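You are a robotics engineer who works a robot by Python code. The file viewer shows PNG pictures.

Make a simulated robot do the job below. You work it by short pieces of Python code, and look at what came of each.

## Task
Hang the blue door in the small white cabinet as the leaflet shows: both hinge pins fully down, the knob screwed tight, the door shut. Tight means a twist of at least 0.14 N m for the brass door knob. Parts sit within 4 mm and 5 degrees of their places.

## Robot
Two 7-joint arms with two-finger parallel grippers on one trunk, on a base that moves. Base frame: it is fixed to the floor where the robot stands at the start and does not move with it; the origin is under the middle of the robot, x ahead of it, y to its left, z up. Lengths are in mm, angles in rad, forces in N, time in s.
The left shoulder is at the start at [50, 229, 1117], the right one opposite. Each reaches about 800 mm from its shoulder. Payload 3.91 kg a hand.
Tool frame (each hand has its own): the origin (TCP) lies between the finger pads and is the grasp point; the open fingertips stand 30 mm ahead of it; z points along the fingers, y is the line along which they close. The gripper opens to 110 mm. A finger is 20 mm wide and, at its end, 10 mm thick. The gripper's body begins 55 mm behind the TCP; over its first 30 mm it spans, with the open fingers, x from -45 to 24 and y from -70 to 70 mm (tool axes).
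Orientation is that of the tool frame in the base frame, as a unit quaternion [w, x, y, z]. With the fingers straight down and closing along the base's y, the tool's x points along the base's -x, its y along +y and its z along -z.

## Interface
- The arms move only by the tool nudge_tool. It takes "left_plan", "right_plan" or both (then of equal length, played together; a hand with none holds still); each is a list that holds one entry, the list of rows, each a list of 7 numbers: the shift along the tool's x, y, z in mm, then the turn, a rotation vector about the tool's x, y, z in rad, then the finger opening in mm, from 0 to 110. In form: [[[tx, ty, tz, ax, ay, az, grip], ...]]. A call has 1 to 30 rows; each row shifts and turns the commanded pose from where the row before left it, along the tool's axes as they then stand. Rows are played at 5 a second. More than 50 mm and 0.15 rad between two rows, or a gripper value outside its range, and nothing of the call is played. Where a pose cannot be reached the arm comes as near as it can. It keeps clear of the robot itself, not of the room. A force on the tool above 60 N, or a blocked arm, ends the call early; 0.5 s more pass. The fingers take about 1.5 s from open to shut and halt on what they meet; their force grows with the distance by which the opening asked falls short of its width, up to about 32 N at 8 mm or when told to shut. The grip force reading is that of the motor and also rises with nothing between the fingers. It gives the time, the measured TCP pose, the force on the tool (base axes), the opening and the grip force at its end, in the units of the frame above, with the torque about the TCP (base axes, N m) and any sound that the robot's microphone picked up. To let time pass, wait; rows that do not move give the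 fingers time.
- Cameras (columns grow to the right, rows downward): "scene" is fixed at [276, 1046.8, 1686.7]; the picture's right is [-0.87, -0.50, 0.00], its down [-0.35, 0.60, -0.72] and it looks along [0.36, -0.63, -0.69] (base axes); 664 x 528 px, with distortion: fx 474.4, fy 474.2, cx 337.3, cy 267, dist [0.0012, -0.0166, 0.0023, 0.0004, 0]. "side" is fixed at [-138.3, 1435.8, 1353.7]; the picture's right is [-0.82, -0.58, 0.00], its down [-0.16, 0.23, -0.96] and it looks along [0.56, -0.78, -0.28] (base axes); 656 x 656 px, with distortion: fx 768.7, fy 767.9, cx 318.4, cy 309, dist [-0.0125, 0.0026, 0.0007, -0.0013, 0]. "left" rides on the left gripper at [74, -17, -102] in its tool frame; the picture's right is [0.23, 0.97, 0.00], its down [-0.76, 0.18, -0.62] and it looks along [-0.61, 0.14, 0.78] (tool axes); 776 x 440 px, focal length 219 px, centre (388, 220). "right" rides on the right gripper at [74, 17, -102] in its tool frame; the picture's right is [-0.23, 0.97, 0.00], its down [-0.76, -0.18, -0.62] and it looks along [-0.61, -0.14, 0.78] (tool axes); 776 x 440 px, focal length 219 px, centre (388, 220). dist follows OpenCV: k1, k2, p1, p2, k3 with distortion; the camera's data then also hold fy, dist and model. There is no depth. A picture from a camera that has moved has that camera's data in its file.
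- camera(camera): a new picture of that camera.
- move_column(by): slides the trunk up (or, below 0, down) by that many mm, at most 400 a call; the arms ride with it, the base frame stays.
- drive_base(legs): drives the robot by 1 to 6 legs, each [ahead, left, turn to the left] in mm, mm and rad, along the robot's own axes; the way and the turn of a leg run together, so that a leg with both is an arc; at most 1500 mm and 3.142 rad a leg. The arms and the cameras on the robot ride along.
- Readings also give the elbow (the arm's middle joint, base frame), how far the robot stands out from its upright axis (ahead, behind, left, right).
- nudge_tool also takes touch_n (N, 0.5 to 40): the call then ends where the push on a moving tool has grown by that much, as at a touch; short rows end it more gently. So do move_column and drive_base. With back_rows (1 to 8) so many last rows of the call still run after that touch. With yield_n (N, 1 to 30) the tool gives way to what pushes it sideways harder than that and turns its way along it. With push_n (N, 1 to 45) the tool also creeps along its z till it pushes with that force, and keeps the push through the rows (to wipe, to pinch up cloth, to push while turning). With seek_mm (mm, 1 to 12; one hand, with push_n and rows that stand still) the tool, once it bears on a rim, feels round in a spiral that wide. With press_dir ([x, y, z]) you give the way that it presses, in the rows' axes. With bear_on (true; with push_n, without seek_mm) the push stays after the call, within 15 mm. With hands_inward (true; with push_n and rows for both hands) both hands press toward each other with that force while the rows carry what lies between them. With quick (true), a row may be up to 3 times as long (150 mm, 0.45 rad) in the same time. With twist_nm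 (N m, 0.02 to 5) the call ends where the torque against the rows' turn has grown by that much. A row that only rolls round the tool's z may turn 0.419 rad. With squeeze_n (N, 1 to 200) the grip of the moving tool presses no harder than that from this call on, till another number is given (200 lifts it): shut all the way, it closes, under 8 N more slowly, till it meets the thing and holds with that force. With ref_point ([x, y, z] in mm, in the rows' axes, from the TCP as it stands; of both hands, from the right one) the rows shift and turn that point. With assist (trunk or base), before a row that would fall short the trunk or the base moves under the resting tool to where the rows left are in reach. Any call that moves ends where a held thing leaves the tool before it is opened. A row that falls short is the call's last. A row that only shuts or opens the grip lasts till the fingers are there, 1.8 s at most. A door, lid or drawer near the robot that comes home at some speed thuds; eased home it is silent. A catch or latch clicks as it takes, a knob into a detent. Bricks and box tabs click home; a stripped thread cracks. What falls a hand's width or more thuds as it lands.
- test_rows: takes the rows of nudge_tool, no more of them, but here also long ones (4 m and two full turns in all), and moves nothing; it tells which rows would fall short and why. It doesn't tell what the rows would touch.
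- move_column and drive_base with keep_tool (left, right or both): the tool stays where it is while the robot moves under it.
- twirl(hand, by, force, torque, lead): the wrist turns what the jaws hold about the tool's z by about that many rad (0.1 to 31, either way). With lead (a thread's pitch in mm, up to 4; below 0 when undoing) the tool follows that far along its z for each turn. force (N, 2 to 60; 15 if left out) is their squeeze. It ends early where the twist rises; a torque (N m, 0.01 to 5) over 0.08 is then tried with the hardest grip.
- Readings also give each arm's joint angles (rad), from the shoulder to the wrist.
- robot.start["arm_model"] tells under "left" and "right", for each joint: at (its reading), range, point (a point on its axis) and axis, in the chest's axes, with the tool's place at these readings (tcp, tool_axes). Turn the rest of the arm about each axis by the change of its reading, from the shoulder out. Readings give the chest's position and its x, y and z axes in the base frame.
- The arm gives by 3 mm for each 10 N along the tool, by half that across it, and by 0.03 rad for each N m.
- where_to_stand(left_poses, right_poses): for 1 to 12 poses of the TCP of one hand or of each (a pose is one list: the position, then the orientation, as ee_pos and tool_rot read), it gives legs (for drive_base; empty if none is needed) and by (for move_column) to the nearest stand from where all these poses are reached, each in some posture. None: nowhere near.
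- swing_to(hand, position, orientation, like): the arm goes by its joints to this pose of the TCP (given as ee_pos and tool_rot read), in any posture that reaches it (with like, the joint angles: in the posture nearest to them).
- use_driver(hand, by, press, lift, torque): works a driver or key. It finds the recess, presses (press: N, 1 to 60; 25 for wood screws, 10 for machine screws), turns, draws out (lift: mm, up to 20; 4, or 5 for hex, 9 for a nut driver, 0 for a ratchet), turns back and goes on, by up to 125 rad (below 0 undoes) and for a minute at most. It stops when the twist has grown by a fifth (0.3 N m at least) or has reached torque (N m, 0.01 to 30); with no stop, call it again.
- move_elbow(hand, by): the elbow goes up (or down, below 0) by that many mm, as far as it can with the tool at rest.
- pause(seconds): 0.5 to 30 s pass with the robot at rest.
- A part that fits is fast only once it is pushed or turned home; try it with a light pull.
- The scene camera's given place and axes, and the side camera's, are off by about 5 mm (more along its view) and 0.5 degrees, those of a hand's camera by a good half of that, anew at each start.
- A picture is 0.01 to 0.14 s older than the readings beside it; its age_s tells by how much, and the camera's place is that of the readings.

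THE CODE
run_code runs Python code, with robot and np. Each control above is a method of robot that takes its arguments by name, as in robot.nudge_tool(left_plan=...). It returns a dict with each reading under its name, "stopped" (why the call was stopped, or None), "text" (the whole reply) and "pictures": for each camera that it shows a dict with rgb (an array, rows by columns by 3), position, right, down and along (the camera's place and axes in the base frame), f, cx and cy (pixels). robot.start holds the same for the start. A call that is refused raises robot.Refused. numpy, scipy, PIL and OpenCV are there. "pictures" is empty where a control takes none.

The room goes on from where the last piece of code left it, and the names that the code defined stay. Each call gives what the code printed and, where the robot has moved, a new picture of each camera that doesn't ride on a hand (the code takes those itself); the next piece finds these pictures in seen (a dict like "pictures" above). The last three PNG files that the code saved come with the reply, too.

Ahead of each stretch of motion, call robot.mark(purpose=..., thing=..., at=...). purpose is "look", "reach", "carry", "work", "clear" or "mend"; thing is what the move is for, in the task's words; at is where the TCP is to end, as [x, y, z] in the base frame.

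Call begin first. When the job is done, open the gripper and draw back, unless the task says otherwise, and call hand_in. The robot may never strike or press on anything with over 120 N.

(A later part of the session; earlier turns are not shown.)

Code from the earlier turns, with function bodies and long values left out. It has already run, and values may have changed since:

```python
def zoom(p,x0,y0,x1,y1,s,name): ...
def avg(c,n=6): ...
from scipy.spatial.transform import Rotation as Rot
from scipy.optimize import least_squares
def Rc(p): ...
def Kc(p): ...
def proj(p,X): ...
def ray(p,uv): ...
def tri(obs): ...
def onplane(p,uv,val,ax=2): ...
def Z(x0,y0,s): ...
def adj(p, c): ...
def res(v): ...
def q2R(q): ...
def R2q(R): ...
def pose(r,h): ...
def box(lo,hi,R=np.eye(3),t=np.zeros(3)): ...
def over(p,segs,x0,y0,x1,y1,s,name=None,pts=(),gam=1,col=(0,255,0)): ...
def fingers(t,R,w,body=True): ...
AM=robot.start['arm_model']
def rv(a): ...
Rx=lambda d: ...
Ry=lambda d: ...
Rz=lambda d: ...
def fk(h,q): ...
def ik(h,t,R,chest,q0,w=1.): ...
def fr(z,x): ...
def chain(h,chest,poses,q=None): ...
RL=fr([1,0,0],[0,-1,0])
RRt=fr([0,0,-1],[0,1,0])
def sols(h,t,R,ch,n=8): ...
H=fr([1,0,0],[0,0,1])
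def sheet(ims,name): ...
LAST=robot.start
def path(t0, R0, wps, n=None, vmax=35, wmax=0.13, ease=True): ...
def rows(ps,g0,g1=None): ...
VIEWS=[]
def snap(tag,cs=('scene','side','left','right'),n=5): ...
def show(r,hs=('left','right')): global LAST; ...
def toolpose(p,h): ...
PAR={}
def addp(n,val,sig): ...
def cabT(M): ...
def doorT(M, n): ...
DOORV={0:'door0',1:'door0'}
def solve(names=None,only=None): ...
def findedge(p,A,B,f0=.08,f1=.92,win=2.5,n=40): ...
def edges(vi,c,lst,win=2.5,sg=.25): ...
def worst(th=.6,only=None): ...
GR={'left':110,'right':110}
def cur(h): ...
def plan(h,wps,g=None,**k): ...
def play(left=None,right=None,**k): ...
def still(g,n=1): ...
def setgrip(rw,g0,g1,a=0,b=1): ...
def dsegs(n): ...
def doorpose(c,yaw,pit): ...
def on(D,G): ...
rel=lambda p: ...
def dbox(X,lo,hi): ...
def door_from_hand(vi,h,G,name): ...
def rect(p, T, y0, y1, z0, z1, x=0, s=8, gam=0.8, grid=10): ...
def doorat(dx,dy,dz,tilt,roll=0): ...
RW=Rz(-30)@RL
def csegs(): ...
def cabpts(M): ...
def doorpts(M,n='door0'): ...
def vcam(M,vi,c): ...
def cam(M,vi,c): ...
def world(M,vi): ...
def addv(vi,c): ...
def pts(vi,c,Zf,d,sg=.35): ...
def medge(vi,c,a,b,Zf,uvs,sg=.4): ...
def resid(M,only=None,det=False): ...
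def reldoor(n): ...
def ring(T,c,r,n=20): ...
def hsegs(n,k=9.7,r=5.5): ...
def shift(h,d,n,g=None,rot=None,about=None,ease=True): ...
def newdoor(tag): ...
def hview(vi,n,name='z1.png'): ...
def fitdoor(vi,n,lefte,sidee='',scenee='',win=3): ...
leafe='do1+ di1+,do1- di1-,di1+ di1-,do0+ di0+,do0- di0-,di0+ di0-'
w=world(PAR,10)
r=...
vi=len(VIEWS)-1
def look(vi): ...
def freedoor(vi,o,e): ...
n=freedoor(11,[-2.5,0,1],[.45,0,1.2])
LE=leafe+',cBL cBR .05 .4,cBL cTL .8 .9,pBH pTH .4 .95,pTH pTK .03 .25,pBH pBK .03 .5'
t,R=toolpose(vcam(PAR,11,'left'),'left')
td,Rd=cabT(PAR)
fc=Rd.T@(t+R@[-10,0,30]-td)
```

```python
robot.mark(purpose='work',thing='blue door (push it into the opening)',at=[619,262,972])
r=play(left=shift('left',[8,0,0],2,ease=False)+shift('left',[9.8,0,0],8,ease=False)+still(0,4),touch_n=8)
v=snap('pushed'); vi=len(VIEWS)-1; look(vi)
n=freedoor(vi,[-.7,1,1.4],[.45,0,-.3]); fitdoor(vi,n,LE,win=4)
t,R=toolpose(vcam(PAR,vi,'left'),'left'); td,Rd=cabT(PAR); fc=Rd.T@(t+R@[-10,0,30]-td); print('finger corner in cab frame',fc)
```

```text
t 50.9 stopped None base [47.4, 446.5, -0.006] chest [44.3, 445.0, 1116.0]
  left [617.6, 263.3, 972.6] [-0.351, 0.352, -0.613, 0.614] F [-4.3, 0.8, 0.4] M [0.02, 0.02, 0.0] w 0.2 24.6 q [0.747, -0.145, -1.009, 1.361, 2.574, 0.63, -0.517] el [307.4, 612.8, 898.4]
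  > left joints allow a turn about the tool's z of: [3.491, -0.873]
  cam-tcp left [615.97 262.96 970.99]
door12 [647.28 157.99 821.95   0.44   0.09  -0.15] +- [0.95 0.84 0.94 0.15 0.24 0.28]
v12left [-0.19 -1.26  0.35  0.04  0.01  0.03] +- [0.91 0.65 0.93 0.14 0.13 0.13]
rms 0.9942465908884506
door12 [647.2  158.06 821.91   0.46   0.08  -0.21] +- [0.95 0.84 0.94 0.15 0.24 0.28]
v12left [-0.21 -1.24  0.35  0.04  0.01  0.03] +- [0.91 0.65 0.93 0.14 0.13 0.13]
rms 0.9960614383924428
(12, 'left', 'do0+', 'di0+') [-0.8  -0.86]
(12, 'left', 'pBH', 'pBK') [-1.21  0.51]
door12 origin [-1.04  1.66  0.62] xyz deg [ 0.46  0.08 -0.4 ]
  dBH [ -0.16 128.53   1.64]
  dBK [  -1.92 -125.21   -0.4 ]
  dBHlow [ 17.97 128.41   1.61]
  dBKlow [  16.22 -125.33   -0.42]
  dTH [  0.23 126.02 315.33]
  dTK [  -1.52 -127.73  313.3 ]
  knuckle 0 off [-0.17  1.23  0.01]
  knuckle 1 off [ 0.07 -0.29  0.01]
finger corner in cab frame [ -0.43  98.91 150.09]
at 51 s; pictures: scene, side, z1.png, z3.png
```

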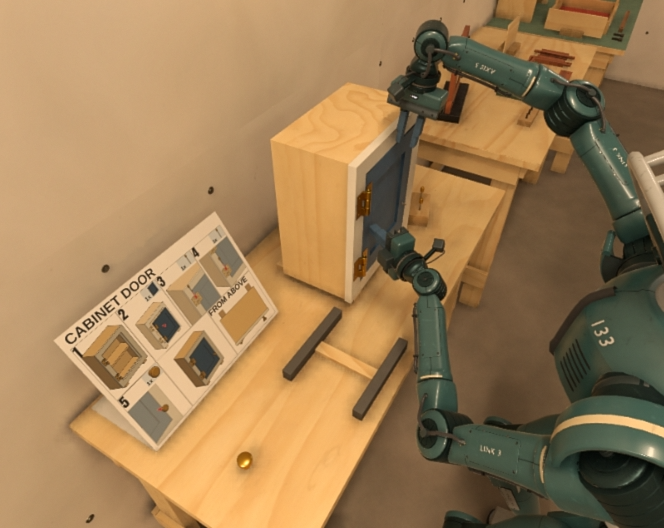

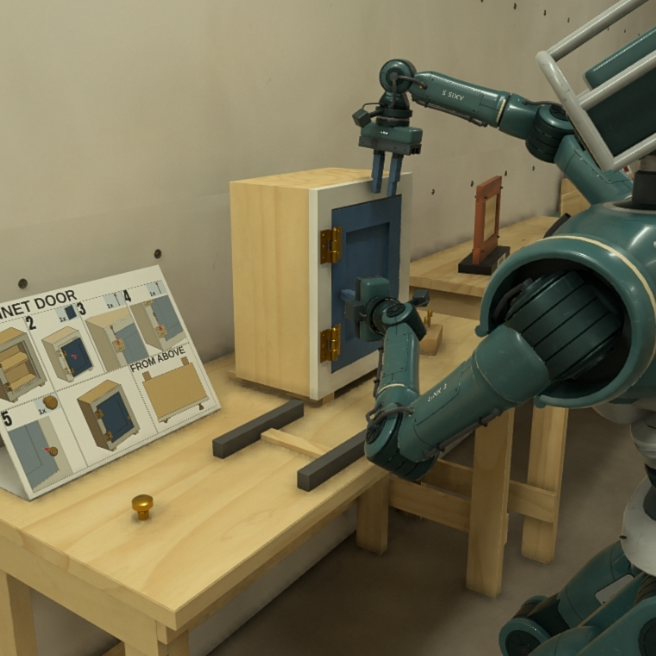

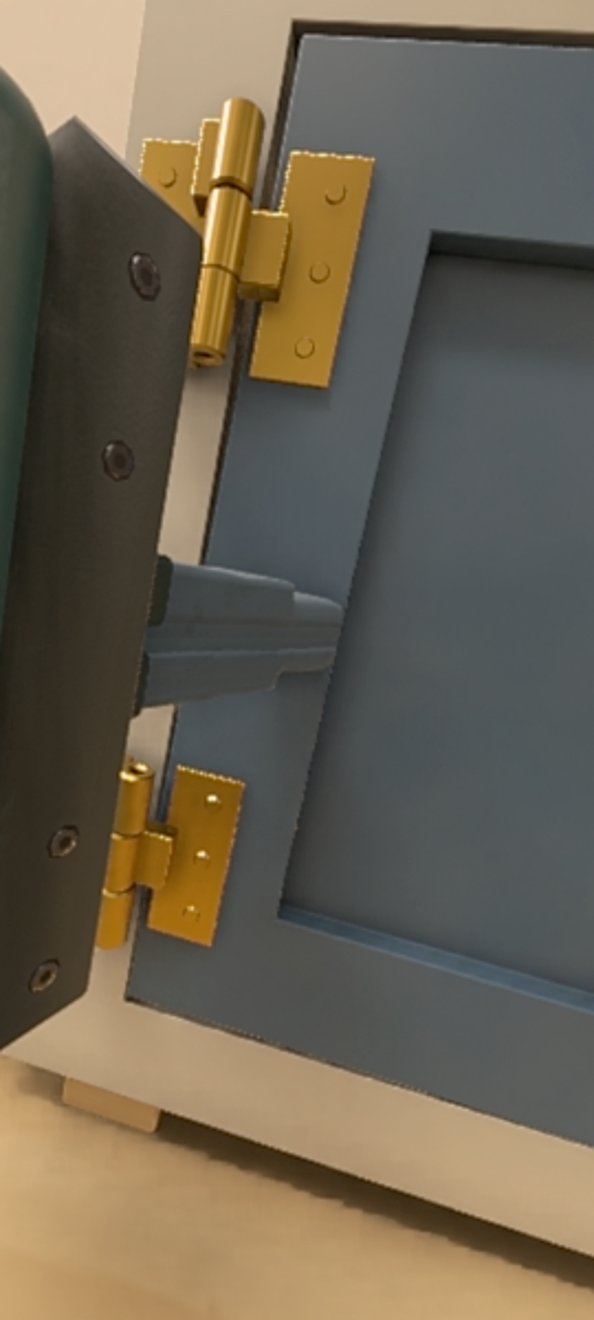

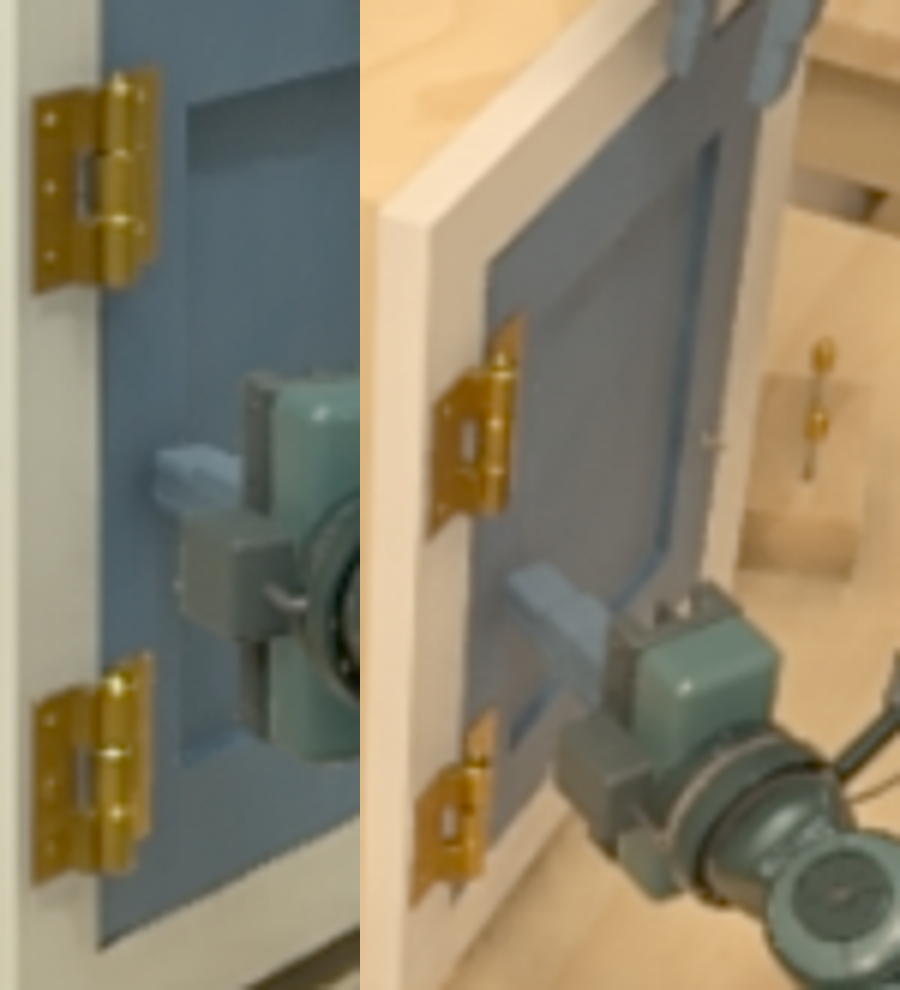

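```python
ch=np.array([45,445,1116.]); qr=np.array(LAST['right_joint angles']); ql=np.array(LAST['left_joint angles'])
pA=PAR['P_pinA'].copy(); pB=PAR['P_pinB'].copy(); print(pA,pB,cabpts(PAR)['fa10'],cabpts(PAR)['fa00'])
RP=Rz(-22)@Ry(10)@H; RH=Rz(5)@Ry(10)@H
def tcp(pt,R,s=6.5,back=0): return np.array(pt,float)-R[:,2]*(30-s+back),R
lst=[('preA',*tcp(pA+[0,0,5],RP,back=55)),('A',*tcp(pA+[0,0,5],RP)),('Aup',*tcp(pA+[0,0,70],RP)),('mid',(530,90,1080),Rz(-8)@Ry(10)@H),('over',*tcp((636,292,1195),RH)),('down',*tcp((636,292,1117),RH)),('mid',(530,90,1000),Rz(-8)@Ry(10)@H),('B',*tcp(pB+[0,0,5],RP)),('mid',(530,90,960),Rz(-8)@Ry(10)@H),('over2',*tcp((636,292,1005),RH)),('down2',*tcp((636,292,928),RH))]
def ikel(h,t,R,q0,swv):
    # swv: wanted elbow direction
    lo,hi=np.array(AM[h]['range']).T
    def f(q):
        a,Bm,p,_=fk(h,q); n=p[5]-p[1]; n/=np.linalg.norm(n); e=p[3]-p[1]; e-=n*(e@n); w=np.array(swv,float); w-=n*(w@n)
        return np.r_[a+ch-t,300*Rot.from_matrix(Bm@R.T).as_rotvec(),5*(e/np.linalg.norm(e)-w/np.linalg.norm(w)),.3*(q-q0)]
    s=least_squares(f,np.clip(q0,lo+.01,hi-.01),bounds=(lo,hi)); return s.x,np.linalg.norm(s.fun[:6]),fk(h,s.x)[2][3]+ch
for swv in [(0,-1,-1),(0,-1,-.3)]:
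    q=np.array([.3,1,-.8,1.4,-1.,-.4,-1.])
    for n_,t,R in lst:
        q,e,el=ikel('right',np.array(t,float),R,q,swv); print(n_,q.round(2),round(e,1),el.round())
        if n_=='preA': qpre=q.copy()
for start in [None,((520,100,1185),Rz(-30)@Ry(-7)@RRt)]:
    q0=qr if start is None else ik('right',np.array(start[0],float),start[1],ch,qr,w=.2)[0]
    print(q0)
    for a in np.linspace(0,1,9):
        t,R,p_,_=fk('right',q0+(qpre-q0)*a); print('  ',(t+ch+30*R[:,2]).round(),R[:,2].round(2),(t+ch+R@[100,17,-100]).round())
```

```text
[642.99 -96.06 834.07] [ 663.57 -152.93  834.66] [ 635.94  291.87 1105.35] [635.94 291.87 916.05]
preA [-0.08  0.79  0.01  1.68 -0.39 -0.49 -1.92] 0.0 [ 97.  -5. 898.]
A [ 0.15  0.78 -0.12  1.43 -0.4  -0.4  -1.92] 0.0 [149.   0. 899.]
Aup [ 0.16  0.79 -0.    1.58 -0.06 -0.52 -2.28] 0.0 [150.  -5. 905.]
mid [ 0.21  0.82  0.12  2.36  0.31 -1.19 -2.52] 0.0 [159. -11. 914.]
over [ 1.15  0.51 -0.63  2.03  0.31 -1.46 -2.42] 0.0 [ 354.   74. 1019.]
down [ 0.9   0.52 -0.62  2.1   0.15 -1.34 -2.4 ] 0.0 [320.  72. 958.]
mid [-0.05  0.78  0.08  2.32  0.09 -0.94 -2.41] 0.0 [105.  -4. 897.]
B [ 0.3   0.78 -0.11  1.17 -0.23 -0.21 -2.11] 0.0 [179.  -1. 910.]
mid [-0.13  0.79  0.03  2.26 -0.05 -0.82 -2.3 ] 0.0 [ 86.  -4. 897.]
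over2 [ 0.6   0.54 -0.65  2.08 -0.1  -1.09 -2.31] 0.0 [261.  67. 900.]
down2 [ 0.46  0.55 -0.71  1.98 -0.3  -0.92 -2.16] 0.0 [228.  64. 880.]
preA [ 0.21  1.24 -0.69  1.68 -0.59 -0.73 -1.17] 0.0 [ 134.  -73. 1008.]
A [ 0.5   1.14 -0.9   1.43 -0.6  -0.61 -1.15] 0.0 [175. -59. 995.]
Aup [ 0.43  1.21 -0.69  1.58 -0.34 -0.62 -1.44] 0.0 [ 160.  -69. 1012.]
mid [ 0.2   1.28 -0.09  2.36  0.26 -1.05 -2.01] 0.0 [ 132.  -81. 1032.]
over [ 1.56  0.78 -1.16  2.03  0.49 -1.29 -2.01] 0.0 [ 329.   12. 1122.]
down [ 1.32  0.8  -1.15  2.1   0.27 -1.25 -1.95] 0.0 [ 319.    6. 1067.]
mid [ 0.02  1.28 -0.23  2.32 -0.09 -0.94 -1.77] 0.0 [ 117.  -80. 1024.]
B [ 0.6   1.1  -0.93  1.17 -0.74 -0.42 -1.  ] 0.0 [193. -53. 994.]
mid [ 0.04  1.28 -0.39  2.26 -0.27 -0.91 -1.62] 0.0 [ 118.  -79. 1021.]
over2 [ 1.    0.79 -1.15  2.08 -0.07 -1.13 -1.85] 0.0 [293.   8. 997.]
down2 [ 0.84  0.77 -1.2   1.98 -0.3  -1.03 -1.72] 0.0 [275.  14. 964.]
[ 2.21  0.53 -1.97  0.91 -1.13  1.76 -1.25]
   [ 620.  154. 1154.] [ 0.11  0.01 -0.99] [ 622.  252. 1286.]
   [ 662.  210. 1062.] [ 0.18  0.32 -0.93] [ 648.  264. 1217.]
   [686. 251. 999.] [ 0.27  0.57 -0.78] [ 662.  256. 1162.]
   [703. 261. 959.] [ 0.43  0.7  -0.57] [ 666.  226. 1115.]
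   [715. 235. 929.] [ 0.62  0.68 -0.38] [ 659.  176. 1072.]
   [716. 175. 901.] [ 0.82  0.52 -0.26] [ 637.  114. 1032.]
   [698.  92. 874.] [ 0.95  0.25 -0.2 ] [598.  49. 998.]
   [657.   3. 854.] [ 0.98 -0.07 -0.19] [547.  -9. 976.]
   [599. -78. 847.] [ 0.91 -0.37 -0.17] [490. -52. 969.]
[ 2.39  0.87 -1.97  1.41 -1.22  1.84 -0.57]
   [ 523.   98. 1155.] [ 0.11 -0.06 -0.99] [ 574.  184. 1286.]
   [ 573.  166. 1088.] [ 0.19  0.26 -0.95] [ 600.  214. 1243.]
   [ 607.  221. 1044.] [ 0.27  0.54 -0.8 ] [ 615.  219. 1208.]
   [ 637.  247. 1017.] [ 0.4   0.71 -0.58] [ 624.  199. 1174.]
   [665. 235. 995.] [ 0.59  0.72 -0.36] [ 625.  158. 1135.]
   [685. 186. 966.] [ 0.79  0.58 -0.21] [ 613.  104. 1090.]
   [685. 109. 928.] [ 0.94  0.32 -0.14] [ 585.   46. 1043.]
   [657.  15. 885.] [ 0.99 -0.02 -0.15] [ 542.   -8. 1001.]
   [599. -78. 847.] [ 0.91 -0.37 -0.17] [490. -52. 969.]
at 51 s; pictures: none, as the robot has not moved
```

```python
tr,Rr=cur('right'); tr=np.array([616.5,153.5,1184.5])
qmid=np.array([1.6,1.35,-1.5,1.95,-.8,.75,-.9])
def bez(q0,qm,q1,n):
    a=np.linspace(0,1,n+1); g=np.linspace(0,1,201); v=np.minimum(1,np.minimum(g,1-g)/.15); cs=np.r_[0,np.cumsum((v[1:]+v[:-1])/2)]; a=np.interp(a,g,cs/cs[-1])[:,None]
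    return (1-a)**2*q0+2*a*(1-a)*qm+a*a*q1
def jpath(h,t0,R0,Q,t1,R1):
    ps=[(fk(h,q)[0]+ch,fk(h,q)[1]) for q in Q]; n=len(ps)-1; out=[]
    e0=t0-ps[0][0]; e1=t1-ps[-1][0]; r0=Rot.from_matrix(R0@ps[0][1].T).as_rotvec(); r1=Rot.from_matrix(R1@ps[-1][1].T).as_rotvec()
    for i,(t,R) in enumerate(ps):
        a=i/n; out.append((t+e0*(1-a)+e1*a,Rot.from_matrix(rv(r0*(1-a)+r1*a)@R).as_matrix()))
    return out
psr=jpath('right',tr,Rr,bez(qr,qmid,qpre,26),*lst[0][1:])
for t,R in psr[::2]: print('  ',(t+30*R[:,2]).round(),R[:,2].round(2),(t+R@[100,17,-100]).round(),(t-190*R[:,2]).round())
rwr=rows(psr,23,30); print(np.linalg.norm(np.array(rwr)[:,:3],axis=1).max(),np.linalg.norm(np.array(rwr)[:,3:6],axis=1).max())
seq=psr[::2]+[(np.array(t,float),R) for _,t,R in lst[1:]]
print(robot.test_rows(right_plan=[rows(seq,30)])['text'])
```

```text
[ 620.  154. 1155.] [ 0.11  0.01 -0.99] [ 622.  252. 1287.] [ 595.  151. 1373.]
   [ 622.  159. 1138.] [ 0.12  0.06 -0.99] [ 622.  251. 1275.] [ 596.  146. 1356.]
   [ 626.  179. 1095.] [ 0.14  0.22 -0.97] [ 621.  248. 1245.] [ 595.  130. 1308.]
   [ 624.  206. 1055.] [ 0.18  0.42 -0.89] [ 614.  242. 1216.] [ 585.  114. 1251.]
   [ 621.  230. 1030.] [ 0.24  0.59 -0.77] [ 606.  231. 1195.] [ 569.  101. 1200.]
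   [ 622.  245. 1018.] [ 0.32  0.71 -0.63] [ 599.  213. 1178.] [ 550.   89. 1156.]
   [ 627.  246. 1012.] [ 0.44  0.76 -0.47] [ 592.  188. 1163.] [ 530.   78. 1115.]
   [ 637.  231. 1006.] [ 0.58  0.74 -0.33] [ 587.  157. 1145.] [ 509.   67. 1078.]
   [650. 200. 996.] [ 0.73  0.65 -0.22] [ 580.  120. 1122.] [ 489.   57. 1043.]
   [660. 152. 976.] [ 0.87  0.48 -0.14] [ 570.   80. 1093.] [ 470.   46. 1008.]
   [662.  88. 944.] [ 0.96  0.24 -0.12] [ 554.   37. 1058.] [450.  35. 970.]
   [645.  11. 901.] [ 0.99 -0.05 -0.14] [ 529.   -7. 1016.] [427.  21. 930.]
   [614. -55. 861.] [ 0.94 -0.29 -0.16] [501. -41. 981.] [406.   8. 897.]
   [599. -78. 847.] [ 0.91 -0.37 -0.17] [490. -52. 969.] [398.   3. 886.]
43.764411430903735 0.1506344511833683
right hand would fall short: row 22, 23 (row 22: the arm would meet the other arm; short by 42.0 mm and 0.035 rad; the last pose is in reach with the trunk moved by 50.0 mm; with assist the robot looks for a place from which the rows are in reach)
at 51 s; pictures: scene, side
```

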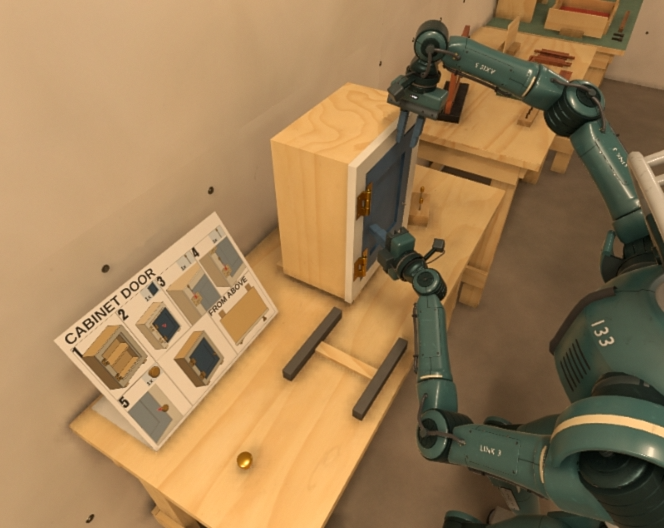

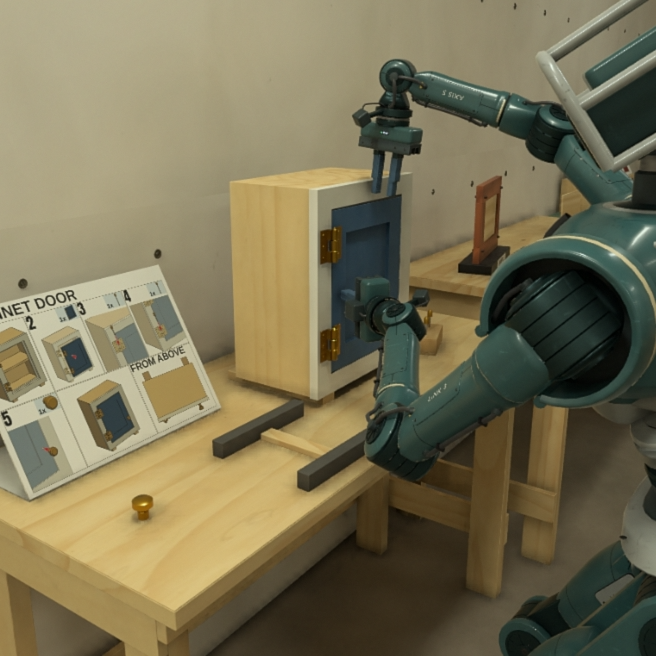

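```python
from scipy.spatial.transform import Slerp
from scipy.spatial.distance import cdist
def ease(n,f=.15):
    a=np.linspace(0,1,n+1); g=np.linspace(0,1,201); v=np.minimum(1,np.minimum(g,1-g)/f); cs=np.r_[0,np.cumsum((v[1:]+v[:-1])/2)]; return np.interp(a,g,cs/cs[-1])
def curve(ctrl,Rs,n,f=.15):
    out=[]
    for a in ease(n,f):
        c=np.array(ctrl,float); Q=list(Rs)
        while len(c)>1: c=c[:-1]*(1-a)+c[1:]*a
        while len(Q)>1: Q=[rv(a*Rot.from_matrix(Q[i+1]@Q[i].T).as_rotvec())@Q[i] for i in range(len(Q)-1)]
        out.append((c[0],Q[0]))
    return out
def handpts(h,w):
    s=17 if h=='right' else -17
    return np.array([[x,y,z] for x in(-10,10) for y in(-w/2-13,w/2+13) for z in(30,0,-40)]+[[x,y,z] for x in(-24,24) for y in(-54,0,54) for z in(-55,-105)]+[[-45,y,z] for y in(-20,20) for z in(-55,-95)]+[[x,s+y,z] for x in(65,105) for y in(-20,20) for z in(-88,-130)]+[[45*np.cos(a),45*np.sin(a),z] for a in np.arange(8)*np.pi/4 for z in(-130,-190,-225)],float)
def clr(h,ps,w,x0=648): return [round(dbox(handpts(h,w)@R.T+t,(x0,-19,756),(860,331,1180))) for t,R in ps]
def mx(rw): a=np.array(rw); return len(a),np.linalg.norm(a[:,:3],axis=1).max().round(1),np.linalg.norm(a[:,3:6],axis=1).max().round(3)
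RW2=Rz(-55)@RL; tW2=np.array([565,450,960.])
psl=curve([(617,262.5,972),(540,270,972),tW2],[RW,RW,RW2],12); psl+=[psl[-1]]*10
for name,Rs in [('direct',[Rr,RP]),('bent',[Rr,psr[13][1],RP])]:
    ps=curve([tr,(500,140,1190),(470,40,900),lst[0][1]],Rs,22)
    print(name,mx(rows(ps,30)),clr('right',ps,30),min(cdist(handpts('right',30)@R.T+t,handpts('left',30)@R2.T+t2).min() for (t,R),(t2,R2) in zip(ps,psl)))
    seq=ps[::2]+[(np.array(t,float),R) for _,t,R in lst[1:]]; sl=psl[::2]+[psl[-1]]*len(lst[1:])
    print(robot.test_rows(right_plan=[rows(seq,30)],left_plan=[rows(sl,0)])['text'])
```

```text
direct (22, np.float64(28.7), np.float64(0.117)) [0, 3, 10, 21, 35, 47, 59, 69, 77, 85, 91, 95, 98, 100, 100, 98, 95, 85, 73, 59, 52, 50, 50] 167.62852318194834
right hand would fall short: row 8, 9, 10, 11, 12, 13, 14, 15, 17, 18, 19, 20, 21 (row 8: joint 5 at its end (1 is at the shoulder); short by 24.0 mm and 0.105 rad; the last pose is in reach with the trunk moved by 50.0 mm; with assist the robot looks for a place from which the rows are in reach)
bent (22, np.float64(28.7), np.float64(0.142)) [0, 3, 11, 23, 37, 50, 61, 70, 79, 85, 90, 94, 96, 96, 96, 93, 90, 87, 76, 61, 52, 50, 50] 167.62852318194834
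every row is in reach
at 51 s; pictures: scene, side
```

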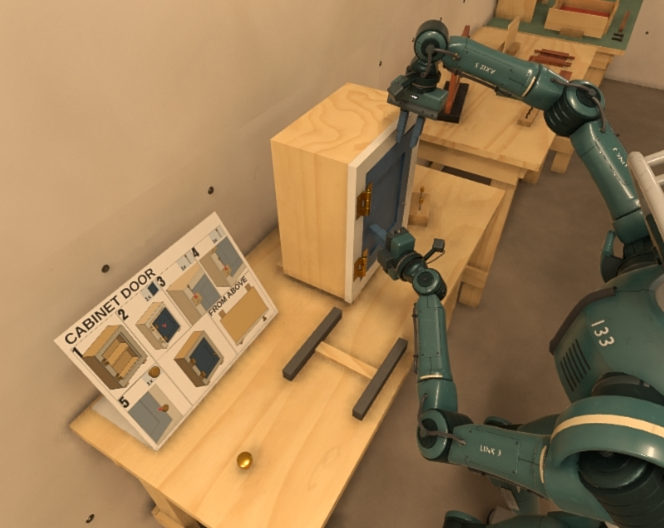

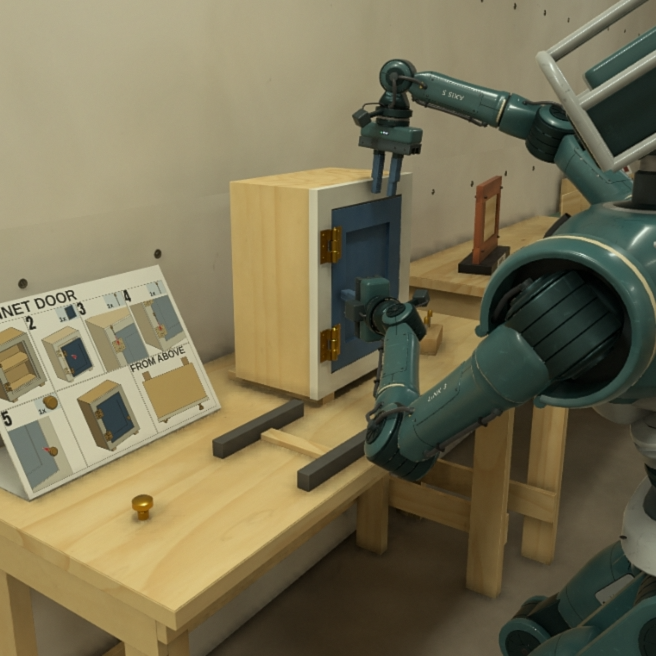

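```python
tW2=np.array([570,445,925.])
psl=curve([(617,262.5,972),(540,270,972),tW2],[RW,RW,RW2],13); psl+=[psl[-1]]*9
rwl=setgrip(rows(psl,0),0,64,.15,.55); rwr=setgrip(rows(ps,23),23,30,.3,.35)
tx=robot.test_rows(left_plan=[rwl],right_plan=[rwr])['text']; print(tx,mx(rwl))
if tx.startswith('every'):
    robot.mark(purpose='reach',thing='first hinge pin',at=lst[1][1].round().tolist())
    r=play(left=rwl,right=rwr)
    CMD={'left':psl[-1],'right':ps[-1]}; print(CMD['right'][0],np.degrees(Rot.from_matrix(cur('right')[1]@RP.T).as_rotvec()))
    v=snap('preA'); vi=len(VIEWS)-1; print(vi)
    over(cam(PAR,vi,'right'),csegs(),200,0,600,260,3.5,'z2.png',gam=.8,pts=[PAR['P_'+k] for k in('pinA','pinB','pinAbase','pinBbase')])
    over(cam(PAR,vi,'left'),hsegs(None),100,0,600,260,2.5,gam=.7).rotate(-90,expand=True).save('z1.png')
```

```text
every row is in reach (22, np.float64(28.6), np.float64(0.068))
t 56.5 stopped None base [47.4, 446.5, -0.006] chest [44.8, 445.0, 1116.1]
  left [572.6, 445.3, 923.9] [0.213, -0.212, 0.675, -0.674] F [0.7, 0.2, 0.5] M [0.01, 0.01, -0.02] w 63.6 0.1 q [0.778, 0.63, -1.157, 1.751, 2.663, 0.026, -0.148] el [284.4, 841.3, 936.0]
  right [572.7, -66.9, 851.8] [0.122, 0.751, -0.147, 0.632] F [-0.5, -0.1, -0.2] M [-0.03, 0.0, -0.08] w 30.4 0.1 q [1.215, 1.314, -1.925, 1.679, -0.571, -0.899, -0.827] el [182.1, -80.3, 1078.3]
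  > left joints allow a turn about the tool's z of: [4.363, -3.316]
  > right joints allow a turn about the tool's z of: [4.014, -2.269]
  cam-tcp left [570.87 444.87 925.2 ]
  cam-tcp right [572.73 -65.94 851.25]
[571.31 -67.1  852.7 ] [ 0.08  0.02 -0.12]
13
at 56 s; pictures: scene, side, z2.png, z1.png
```

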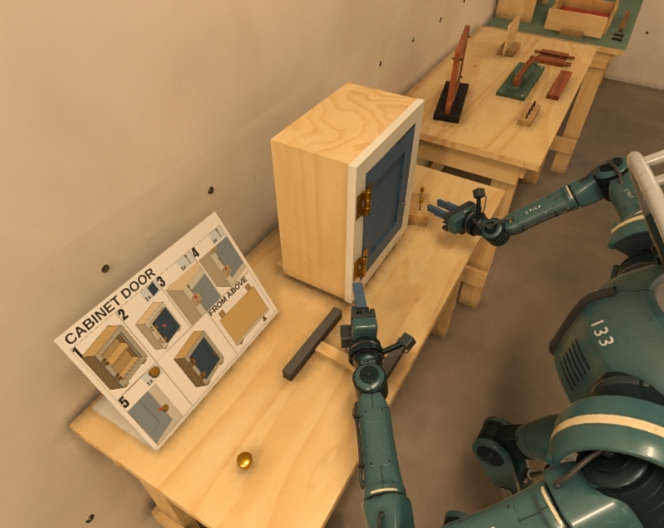

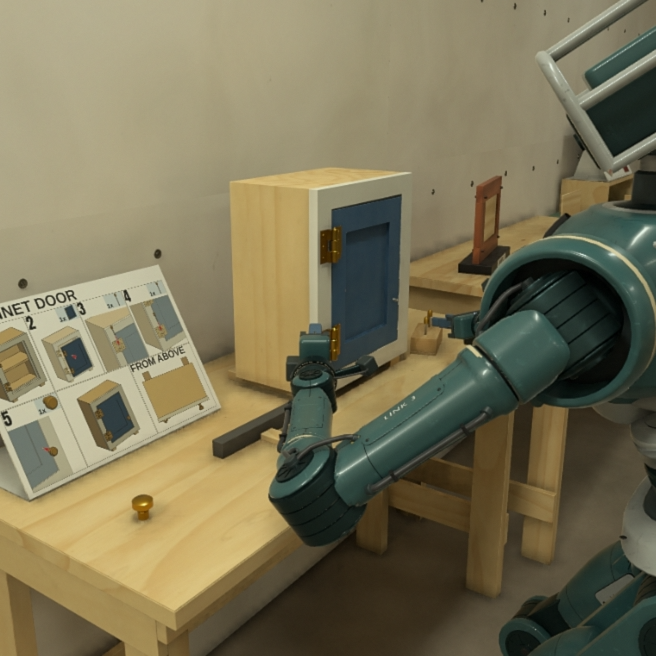

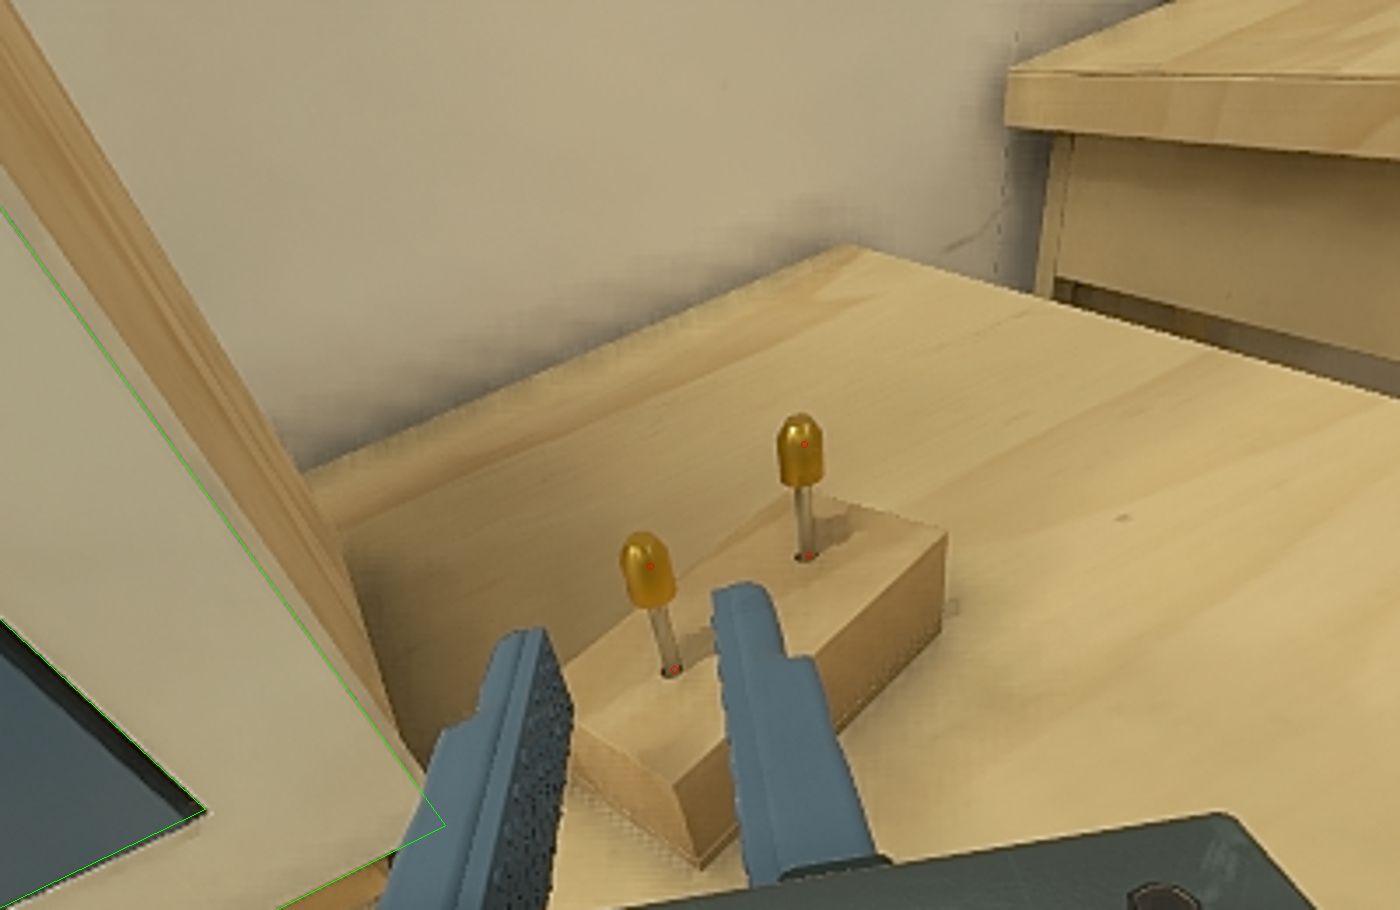

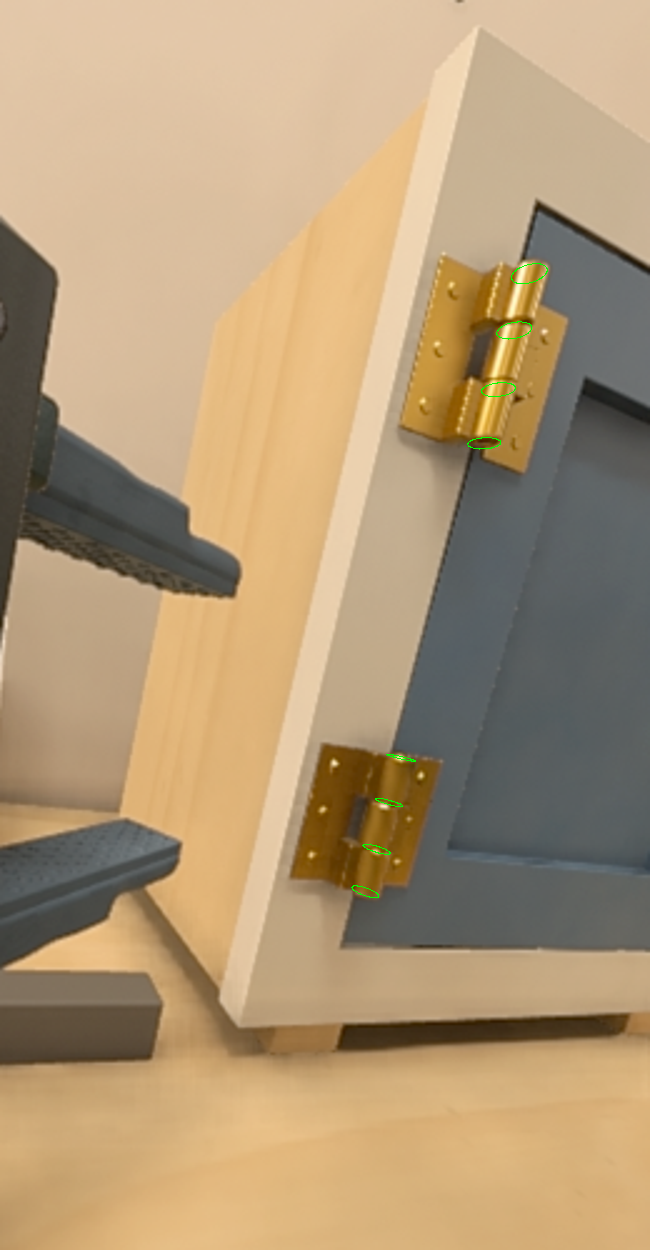

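```python
addv(13,'right'); addv(13,'left')
zf=Z(200,0,3.5)
pts(13,'right',zf,{'pinA':(647,573),'pinB':(801,453),'pinAbase':(672,672),'pinBbase':(806,556),'oBR':(208,811)},.5)
edges(13,'right','cBR cTR .05 .35,oBR oTR .02 .2,oBR oBL .03 .3,cBR cBL .1 .2',win=2.5,sg=.5)
solve(['v13right','P_pinA','P_pinB','P_pinAbase','P_pinBbase'],only=[0,13]); worst(.7,[13])
edges(13,'left','cBL cTL,cBLb cTLb,cBL cBR .2 .6,cTL cTR .03 .2,fl1+ fl1-,fl0+ fl0-',win=2.5,sg=.4); solve(['v13left'],only=[13])
print(toolpose(vcam(PAR,13,'right'),'right')[0])
p=cam(PAR,13,'right'); ims=[]
for k in('pinA','pinB'):
    X=PAR['P_'+k]; d=X-p['position']; ims.append(rect(p,(X,Rz(np.degrees(np.arctan2(d[1],d[0])))),-12,12,-42,20,0,14,.8,5))
for k in('pinA','pinB'):
    p2=cam(PAR,0,'side'); X=PAR['P_'+k]; d=X-p2['position']; ims.append(rect(p2,(X,Rz(np.degrees(np.arctan2(d[1],d[0])))),-12,12,-42,20,0,14,.8,5))
sheet(ims,'z1.png')
```

```text
v13right [ 0.65 -0.55 -2.29 -0.02 -0.    0.03] +- [0.56 0.52 0.69 0.13 0.13 0.11]
P_pinA [642.69 -95.63 833.99] +- [1.04 0.65 0.85]
P_pinB [ 663.54 -152.92  834.01] +- [1.2  1.02 0.95]
P_pinAbase [643.52 -94.97 800.1 ] +- [0.97 0.67 0.96]
P_pinBbase [ 663.59 -151.29  800.66] +- [1.41 1.12 1.23]
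rms 0.5913224546651445
(13, 'right', 'oBR', 'oBL') [-0.32 -0.73]
v13left [ 0.11 -1.15  1.15 -0.03 -0.    0.01] +- [0.89 0.52 0.54 0.13 0.11 0.1 ]
rms 0.9540386630681065
[571.25 -66.47 853.11]
at 56 s; pictures: z1.png
```

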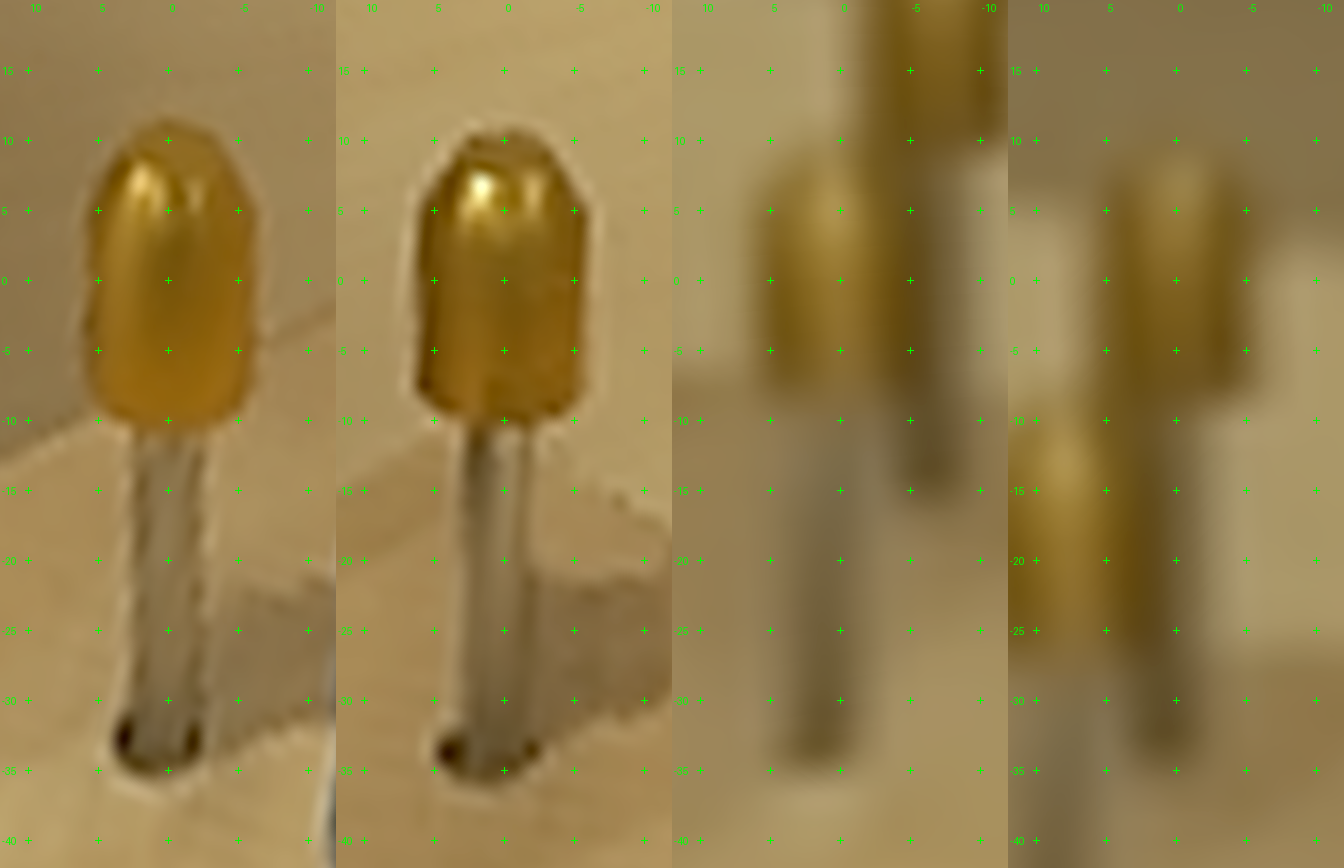

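```python
CMD['right']=(toolpose(vcam(PAR,13,'right'),'right')[0],RP)
def go(h,wps,g=None,**k):
    rw=rows(path(*CMD[h],wps,**k),GR[h],GR[h] if g is None else g); CMD[h]=(np.array(wps[-1][0],float),wps[-1][1]); return rw
gA=tcp((642.9,-95.3,837.8),RP,s=7)
r=play(right=go('right',[gA],n=7)+still(30,1))
v=snap('atA',('right',),3)
r=play(right=still(0,3))
v=snap('gripA',('right',),3)
sheet([over(VIEWS[-2]['right'],[],330,140,450,270,6,gam=.8),over(v['right'],[],330,140,450,270,6,gam=.8)],'z1.png')
```

```text
t 58.4 stopped None base [47.4, 446.5, -0.006] chest [44.7, 445.0, 1116.1]
  right [622.9, -87.6, 842.0] [0.122, 0.751, -0.147, 0.632] F [0.2, 0.2, 0.0] M [-0.03, 0.02, -0.01] w 30.4 0.0 q [1.203, 1.178, -1.888, 1.419, -0.574, -0.777, -0.761] el [217.3, -64.2, 1061.2]
  > right joints allow a turn about the tool's z of: [6.283, -2.443]
  cam-tcp right [622.98 -86.56 840.49]
t 59.5 stopped None base [47.4, 446.5, -0.006] chest [44.8, 445.0, 1116.1]
  right [623.0, -87.6, 841.9] [0.122, 0.751, -0.147, 0.632] F [-0.2, -0.9, -0.6] M [0.03, 0.0, 0.04] w 10.8 32.0 q [1.203, 1.178, -1.888, 1.419, -0.574, -0.777, -0.761] el [217.3, -64.2, 1061.2]
  > right joints allow a turn about the tool's z of: [6.283, -2.443]
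  cam-tcp right [623.07 -86.53 840.47]
at 60 s; pictures: scene, side, z1.png
```

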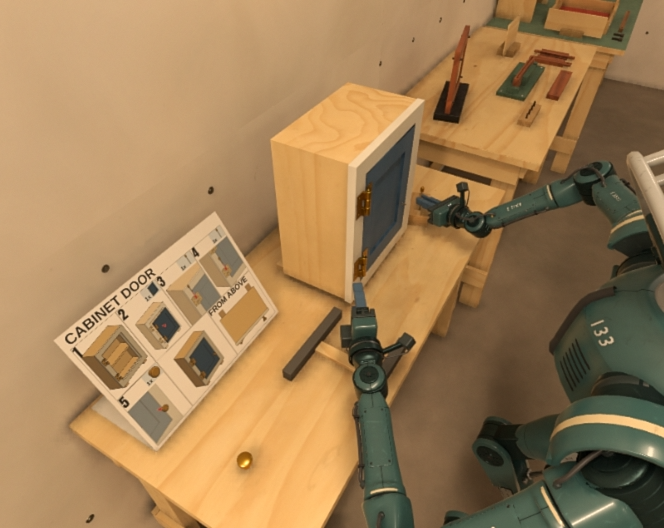

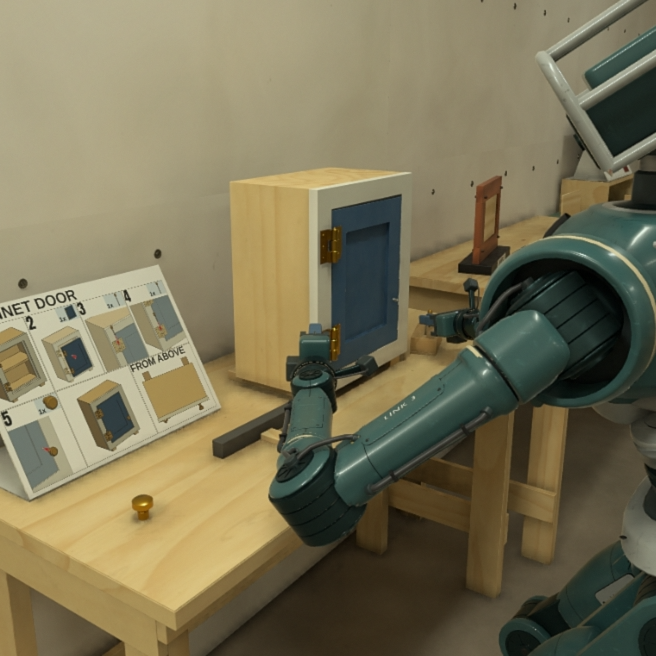

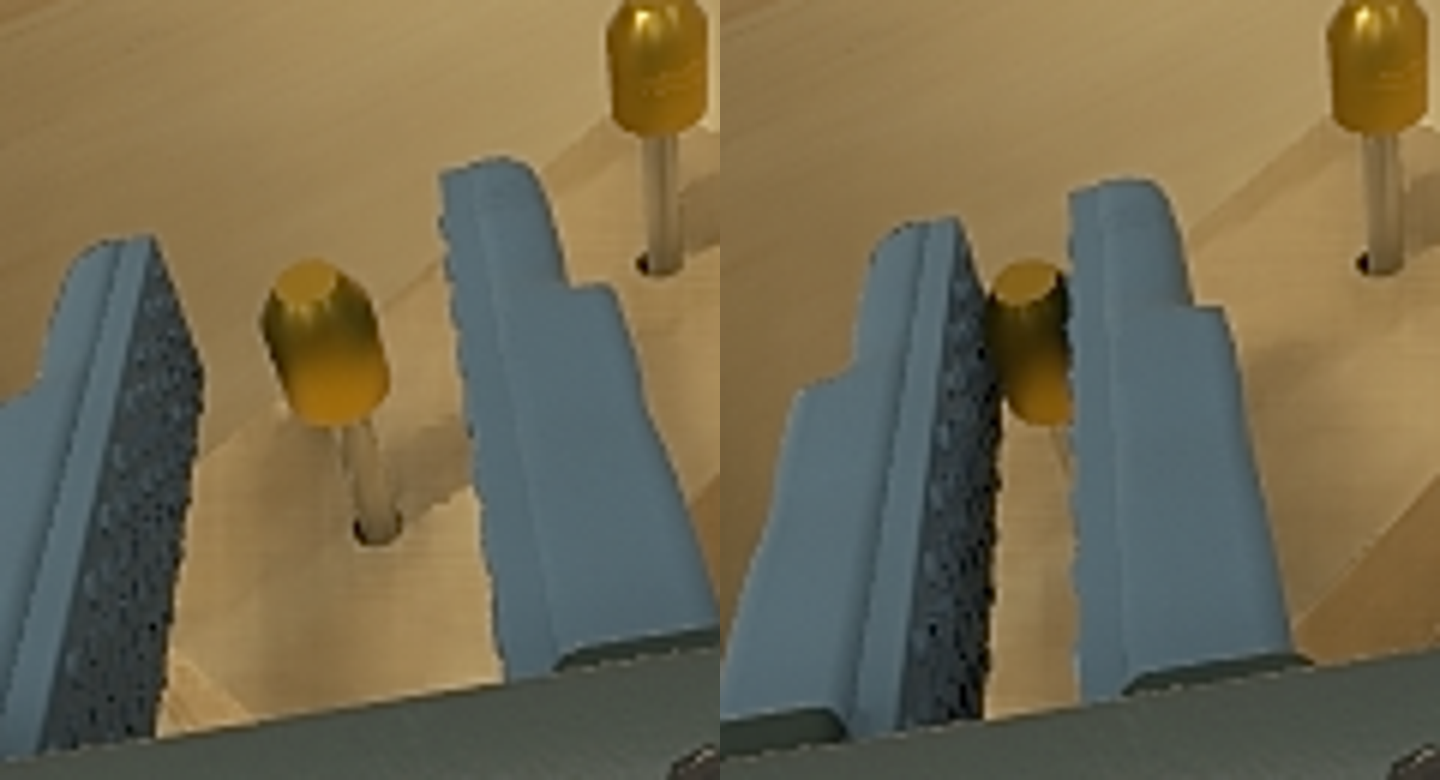

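```python
RH=Rz(2)@Ry(10)@H; top1=cabpts(PAR)['fa10']; top0=cabpts(PAR)['fa00']
ov=tcp(top1+[-1,0,87],RH,s=7)
t0=CMD['right'][0]
ps=[(t0+[0,0,z],RP) for z in(0,4,12,23,36,52)]
ps+=curve([t0+[0,0,52],t0+[-40,0,170],ov[0]+[-110,-50,0],ov[0]],[RP,RH],19,f=.12)[1:]
print(clr('right',ps,11)); print([round(dbox(np.array([t+23*R[:,2]-[0,0,k] for k in(0,40,77)]),(648,-19,756),(860,331,1180))) for t,R in ps])
rw=rows(ps,0); print(mx(rw))
robot.mark(purpose='carry',thing='upper hinge pin',at=ov[0].round().tolist())
r=play(right=rw); CMD['right']=ov; print(ov[0])
v=snap('over1'); vi=len(VIEWS)-1; print(vi)
def pinview(vi,top,name='z1.png',z0=-25,z1=95,s=8):
    for c in('left','right'):
        if f'v{vi}{c}' not in PAR: addv(vi,c)
    pl=dict(cam(PAR,13,'left')); pl['rgb']=VIEWS[vi]['left']['rgb']; ims=[]
    for p in(pl,cam(PAR,vi,'side'),cam(PAR,vi,'scene')):
        d=top-p['position']; a=np.degrees(np.arctan2(d[1],d[0])); ims.append(rect(p,(top,Rz(a)),-25,25,z0,z1,0,s,.8,10)); print('heading',round(a,1),'elev',round(np.degrees(np.arctan2(d[2],np.hypot(*d[:2]))),1))
    sheet(ims,name)
pinview(vi,top1)
over(cam(PAR,vi,'right'),csegs()+hsegs(None),230,100,560,280,4,'z2.png',gam=.8)
```

```text
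[52, 52, 52, 52, 52, 52, 54, 54, 49, 37, 26, 30, 38, 45, 51, 55, 58, 58, 56, 52, 45, 37, 23, 12, 7]
[76, 76, 76, 76, 76, 76, 76, 74, 67, 56, 46, 44, 51, 57, 63, 67, 69, 69, 67, 62, 54, 43, 29, 17, 13]
(24, np.float64(38.7), np.float64(0.025))
t 64.7 stopped None base [47.4, 446.5, -0.006] chest [44.8, 445.0, 1115.7]
  right [613.5, 290.9, 1196.2] [-0.012, 0.765, 0.012, 0.643] F [-0.1, 0.2, 0.0] M [0.03, 0.04, -0.01] w 10.8 31.8 q [1.899, 0.799, -1.573, 2.026, 0.532, -1.236, -1.745] el [311.4, 6.7, 1188.7]
  > right joints allow a turn about the tool's z of: [5.934, -1.92]
  cam-tcp right [ 613.78  289.52 1194.48]
[ 612.31  291.08 1196.34]
16
heading -46.2 elev 32.0
heading -55.8 elev -10.2
heading -64.8 elev -34.7
at 65 s; pictures: scene, side, z1.png, z2.png
```

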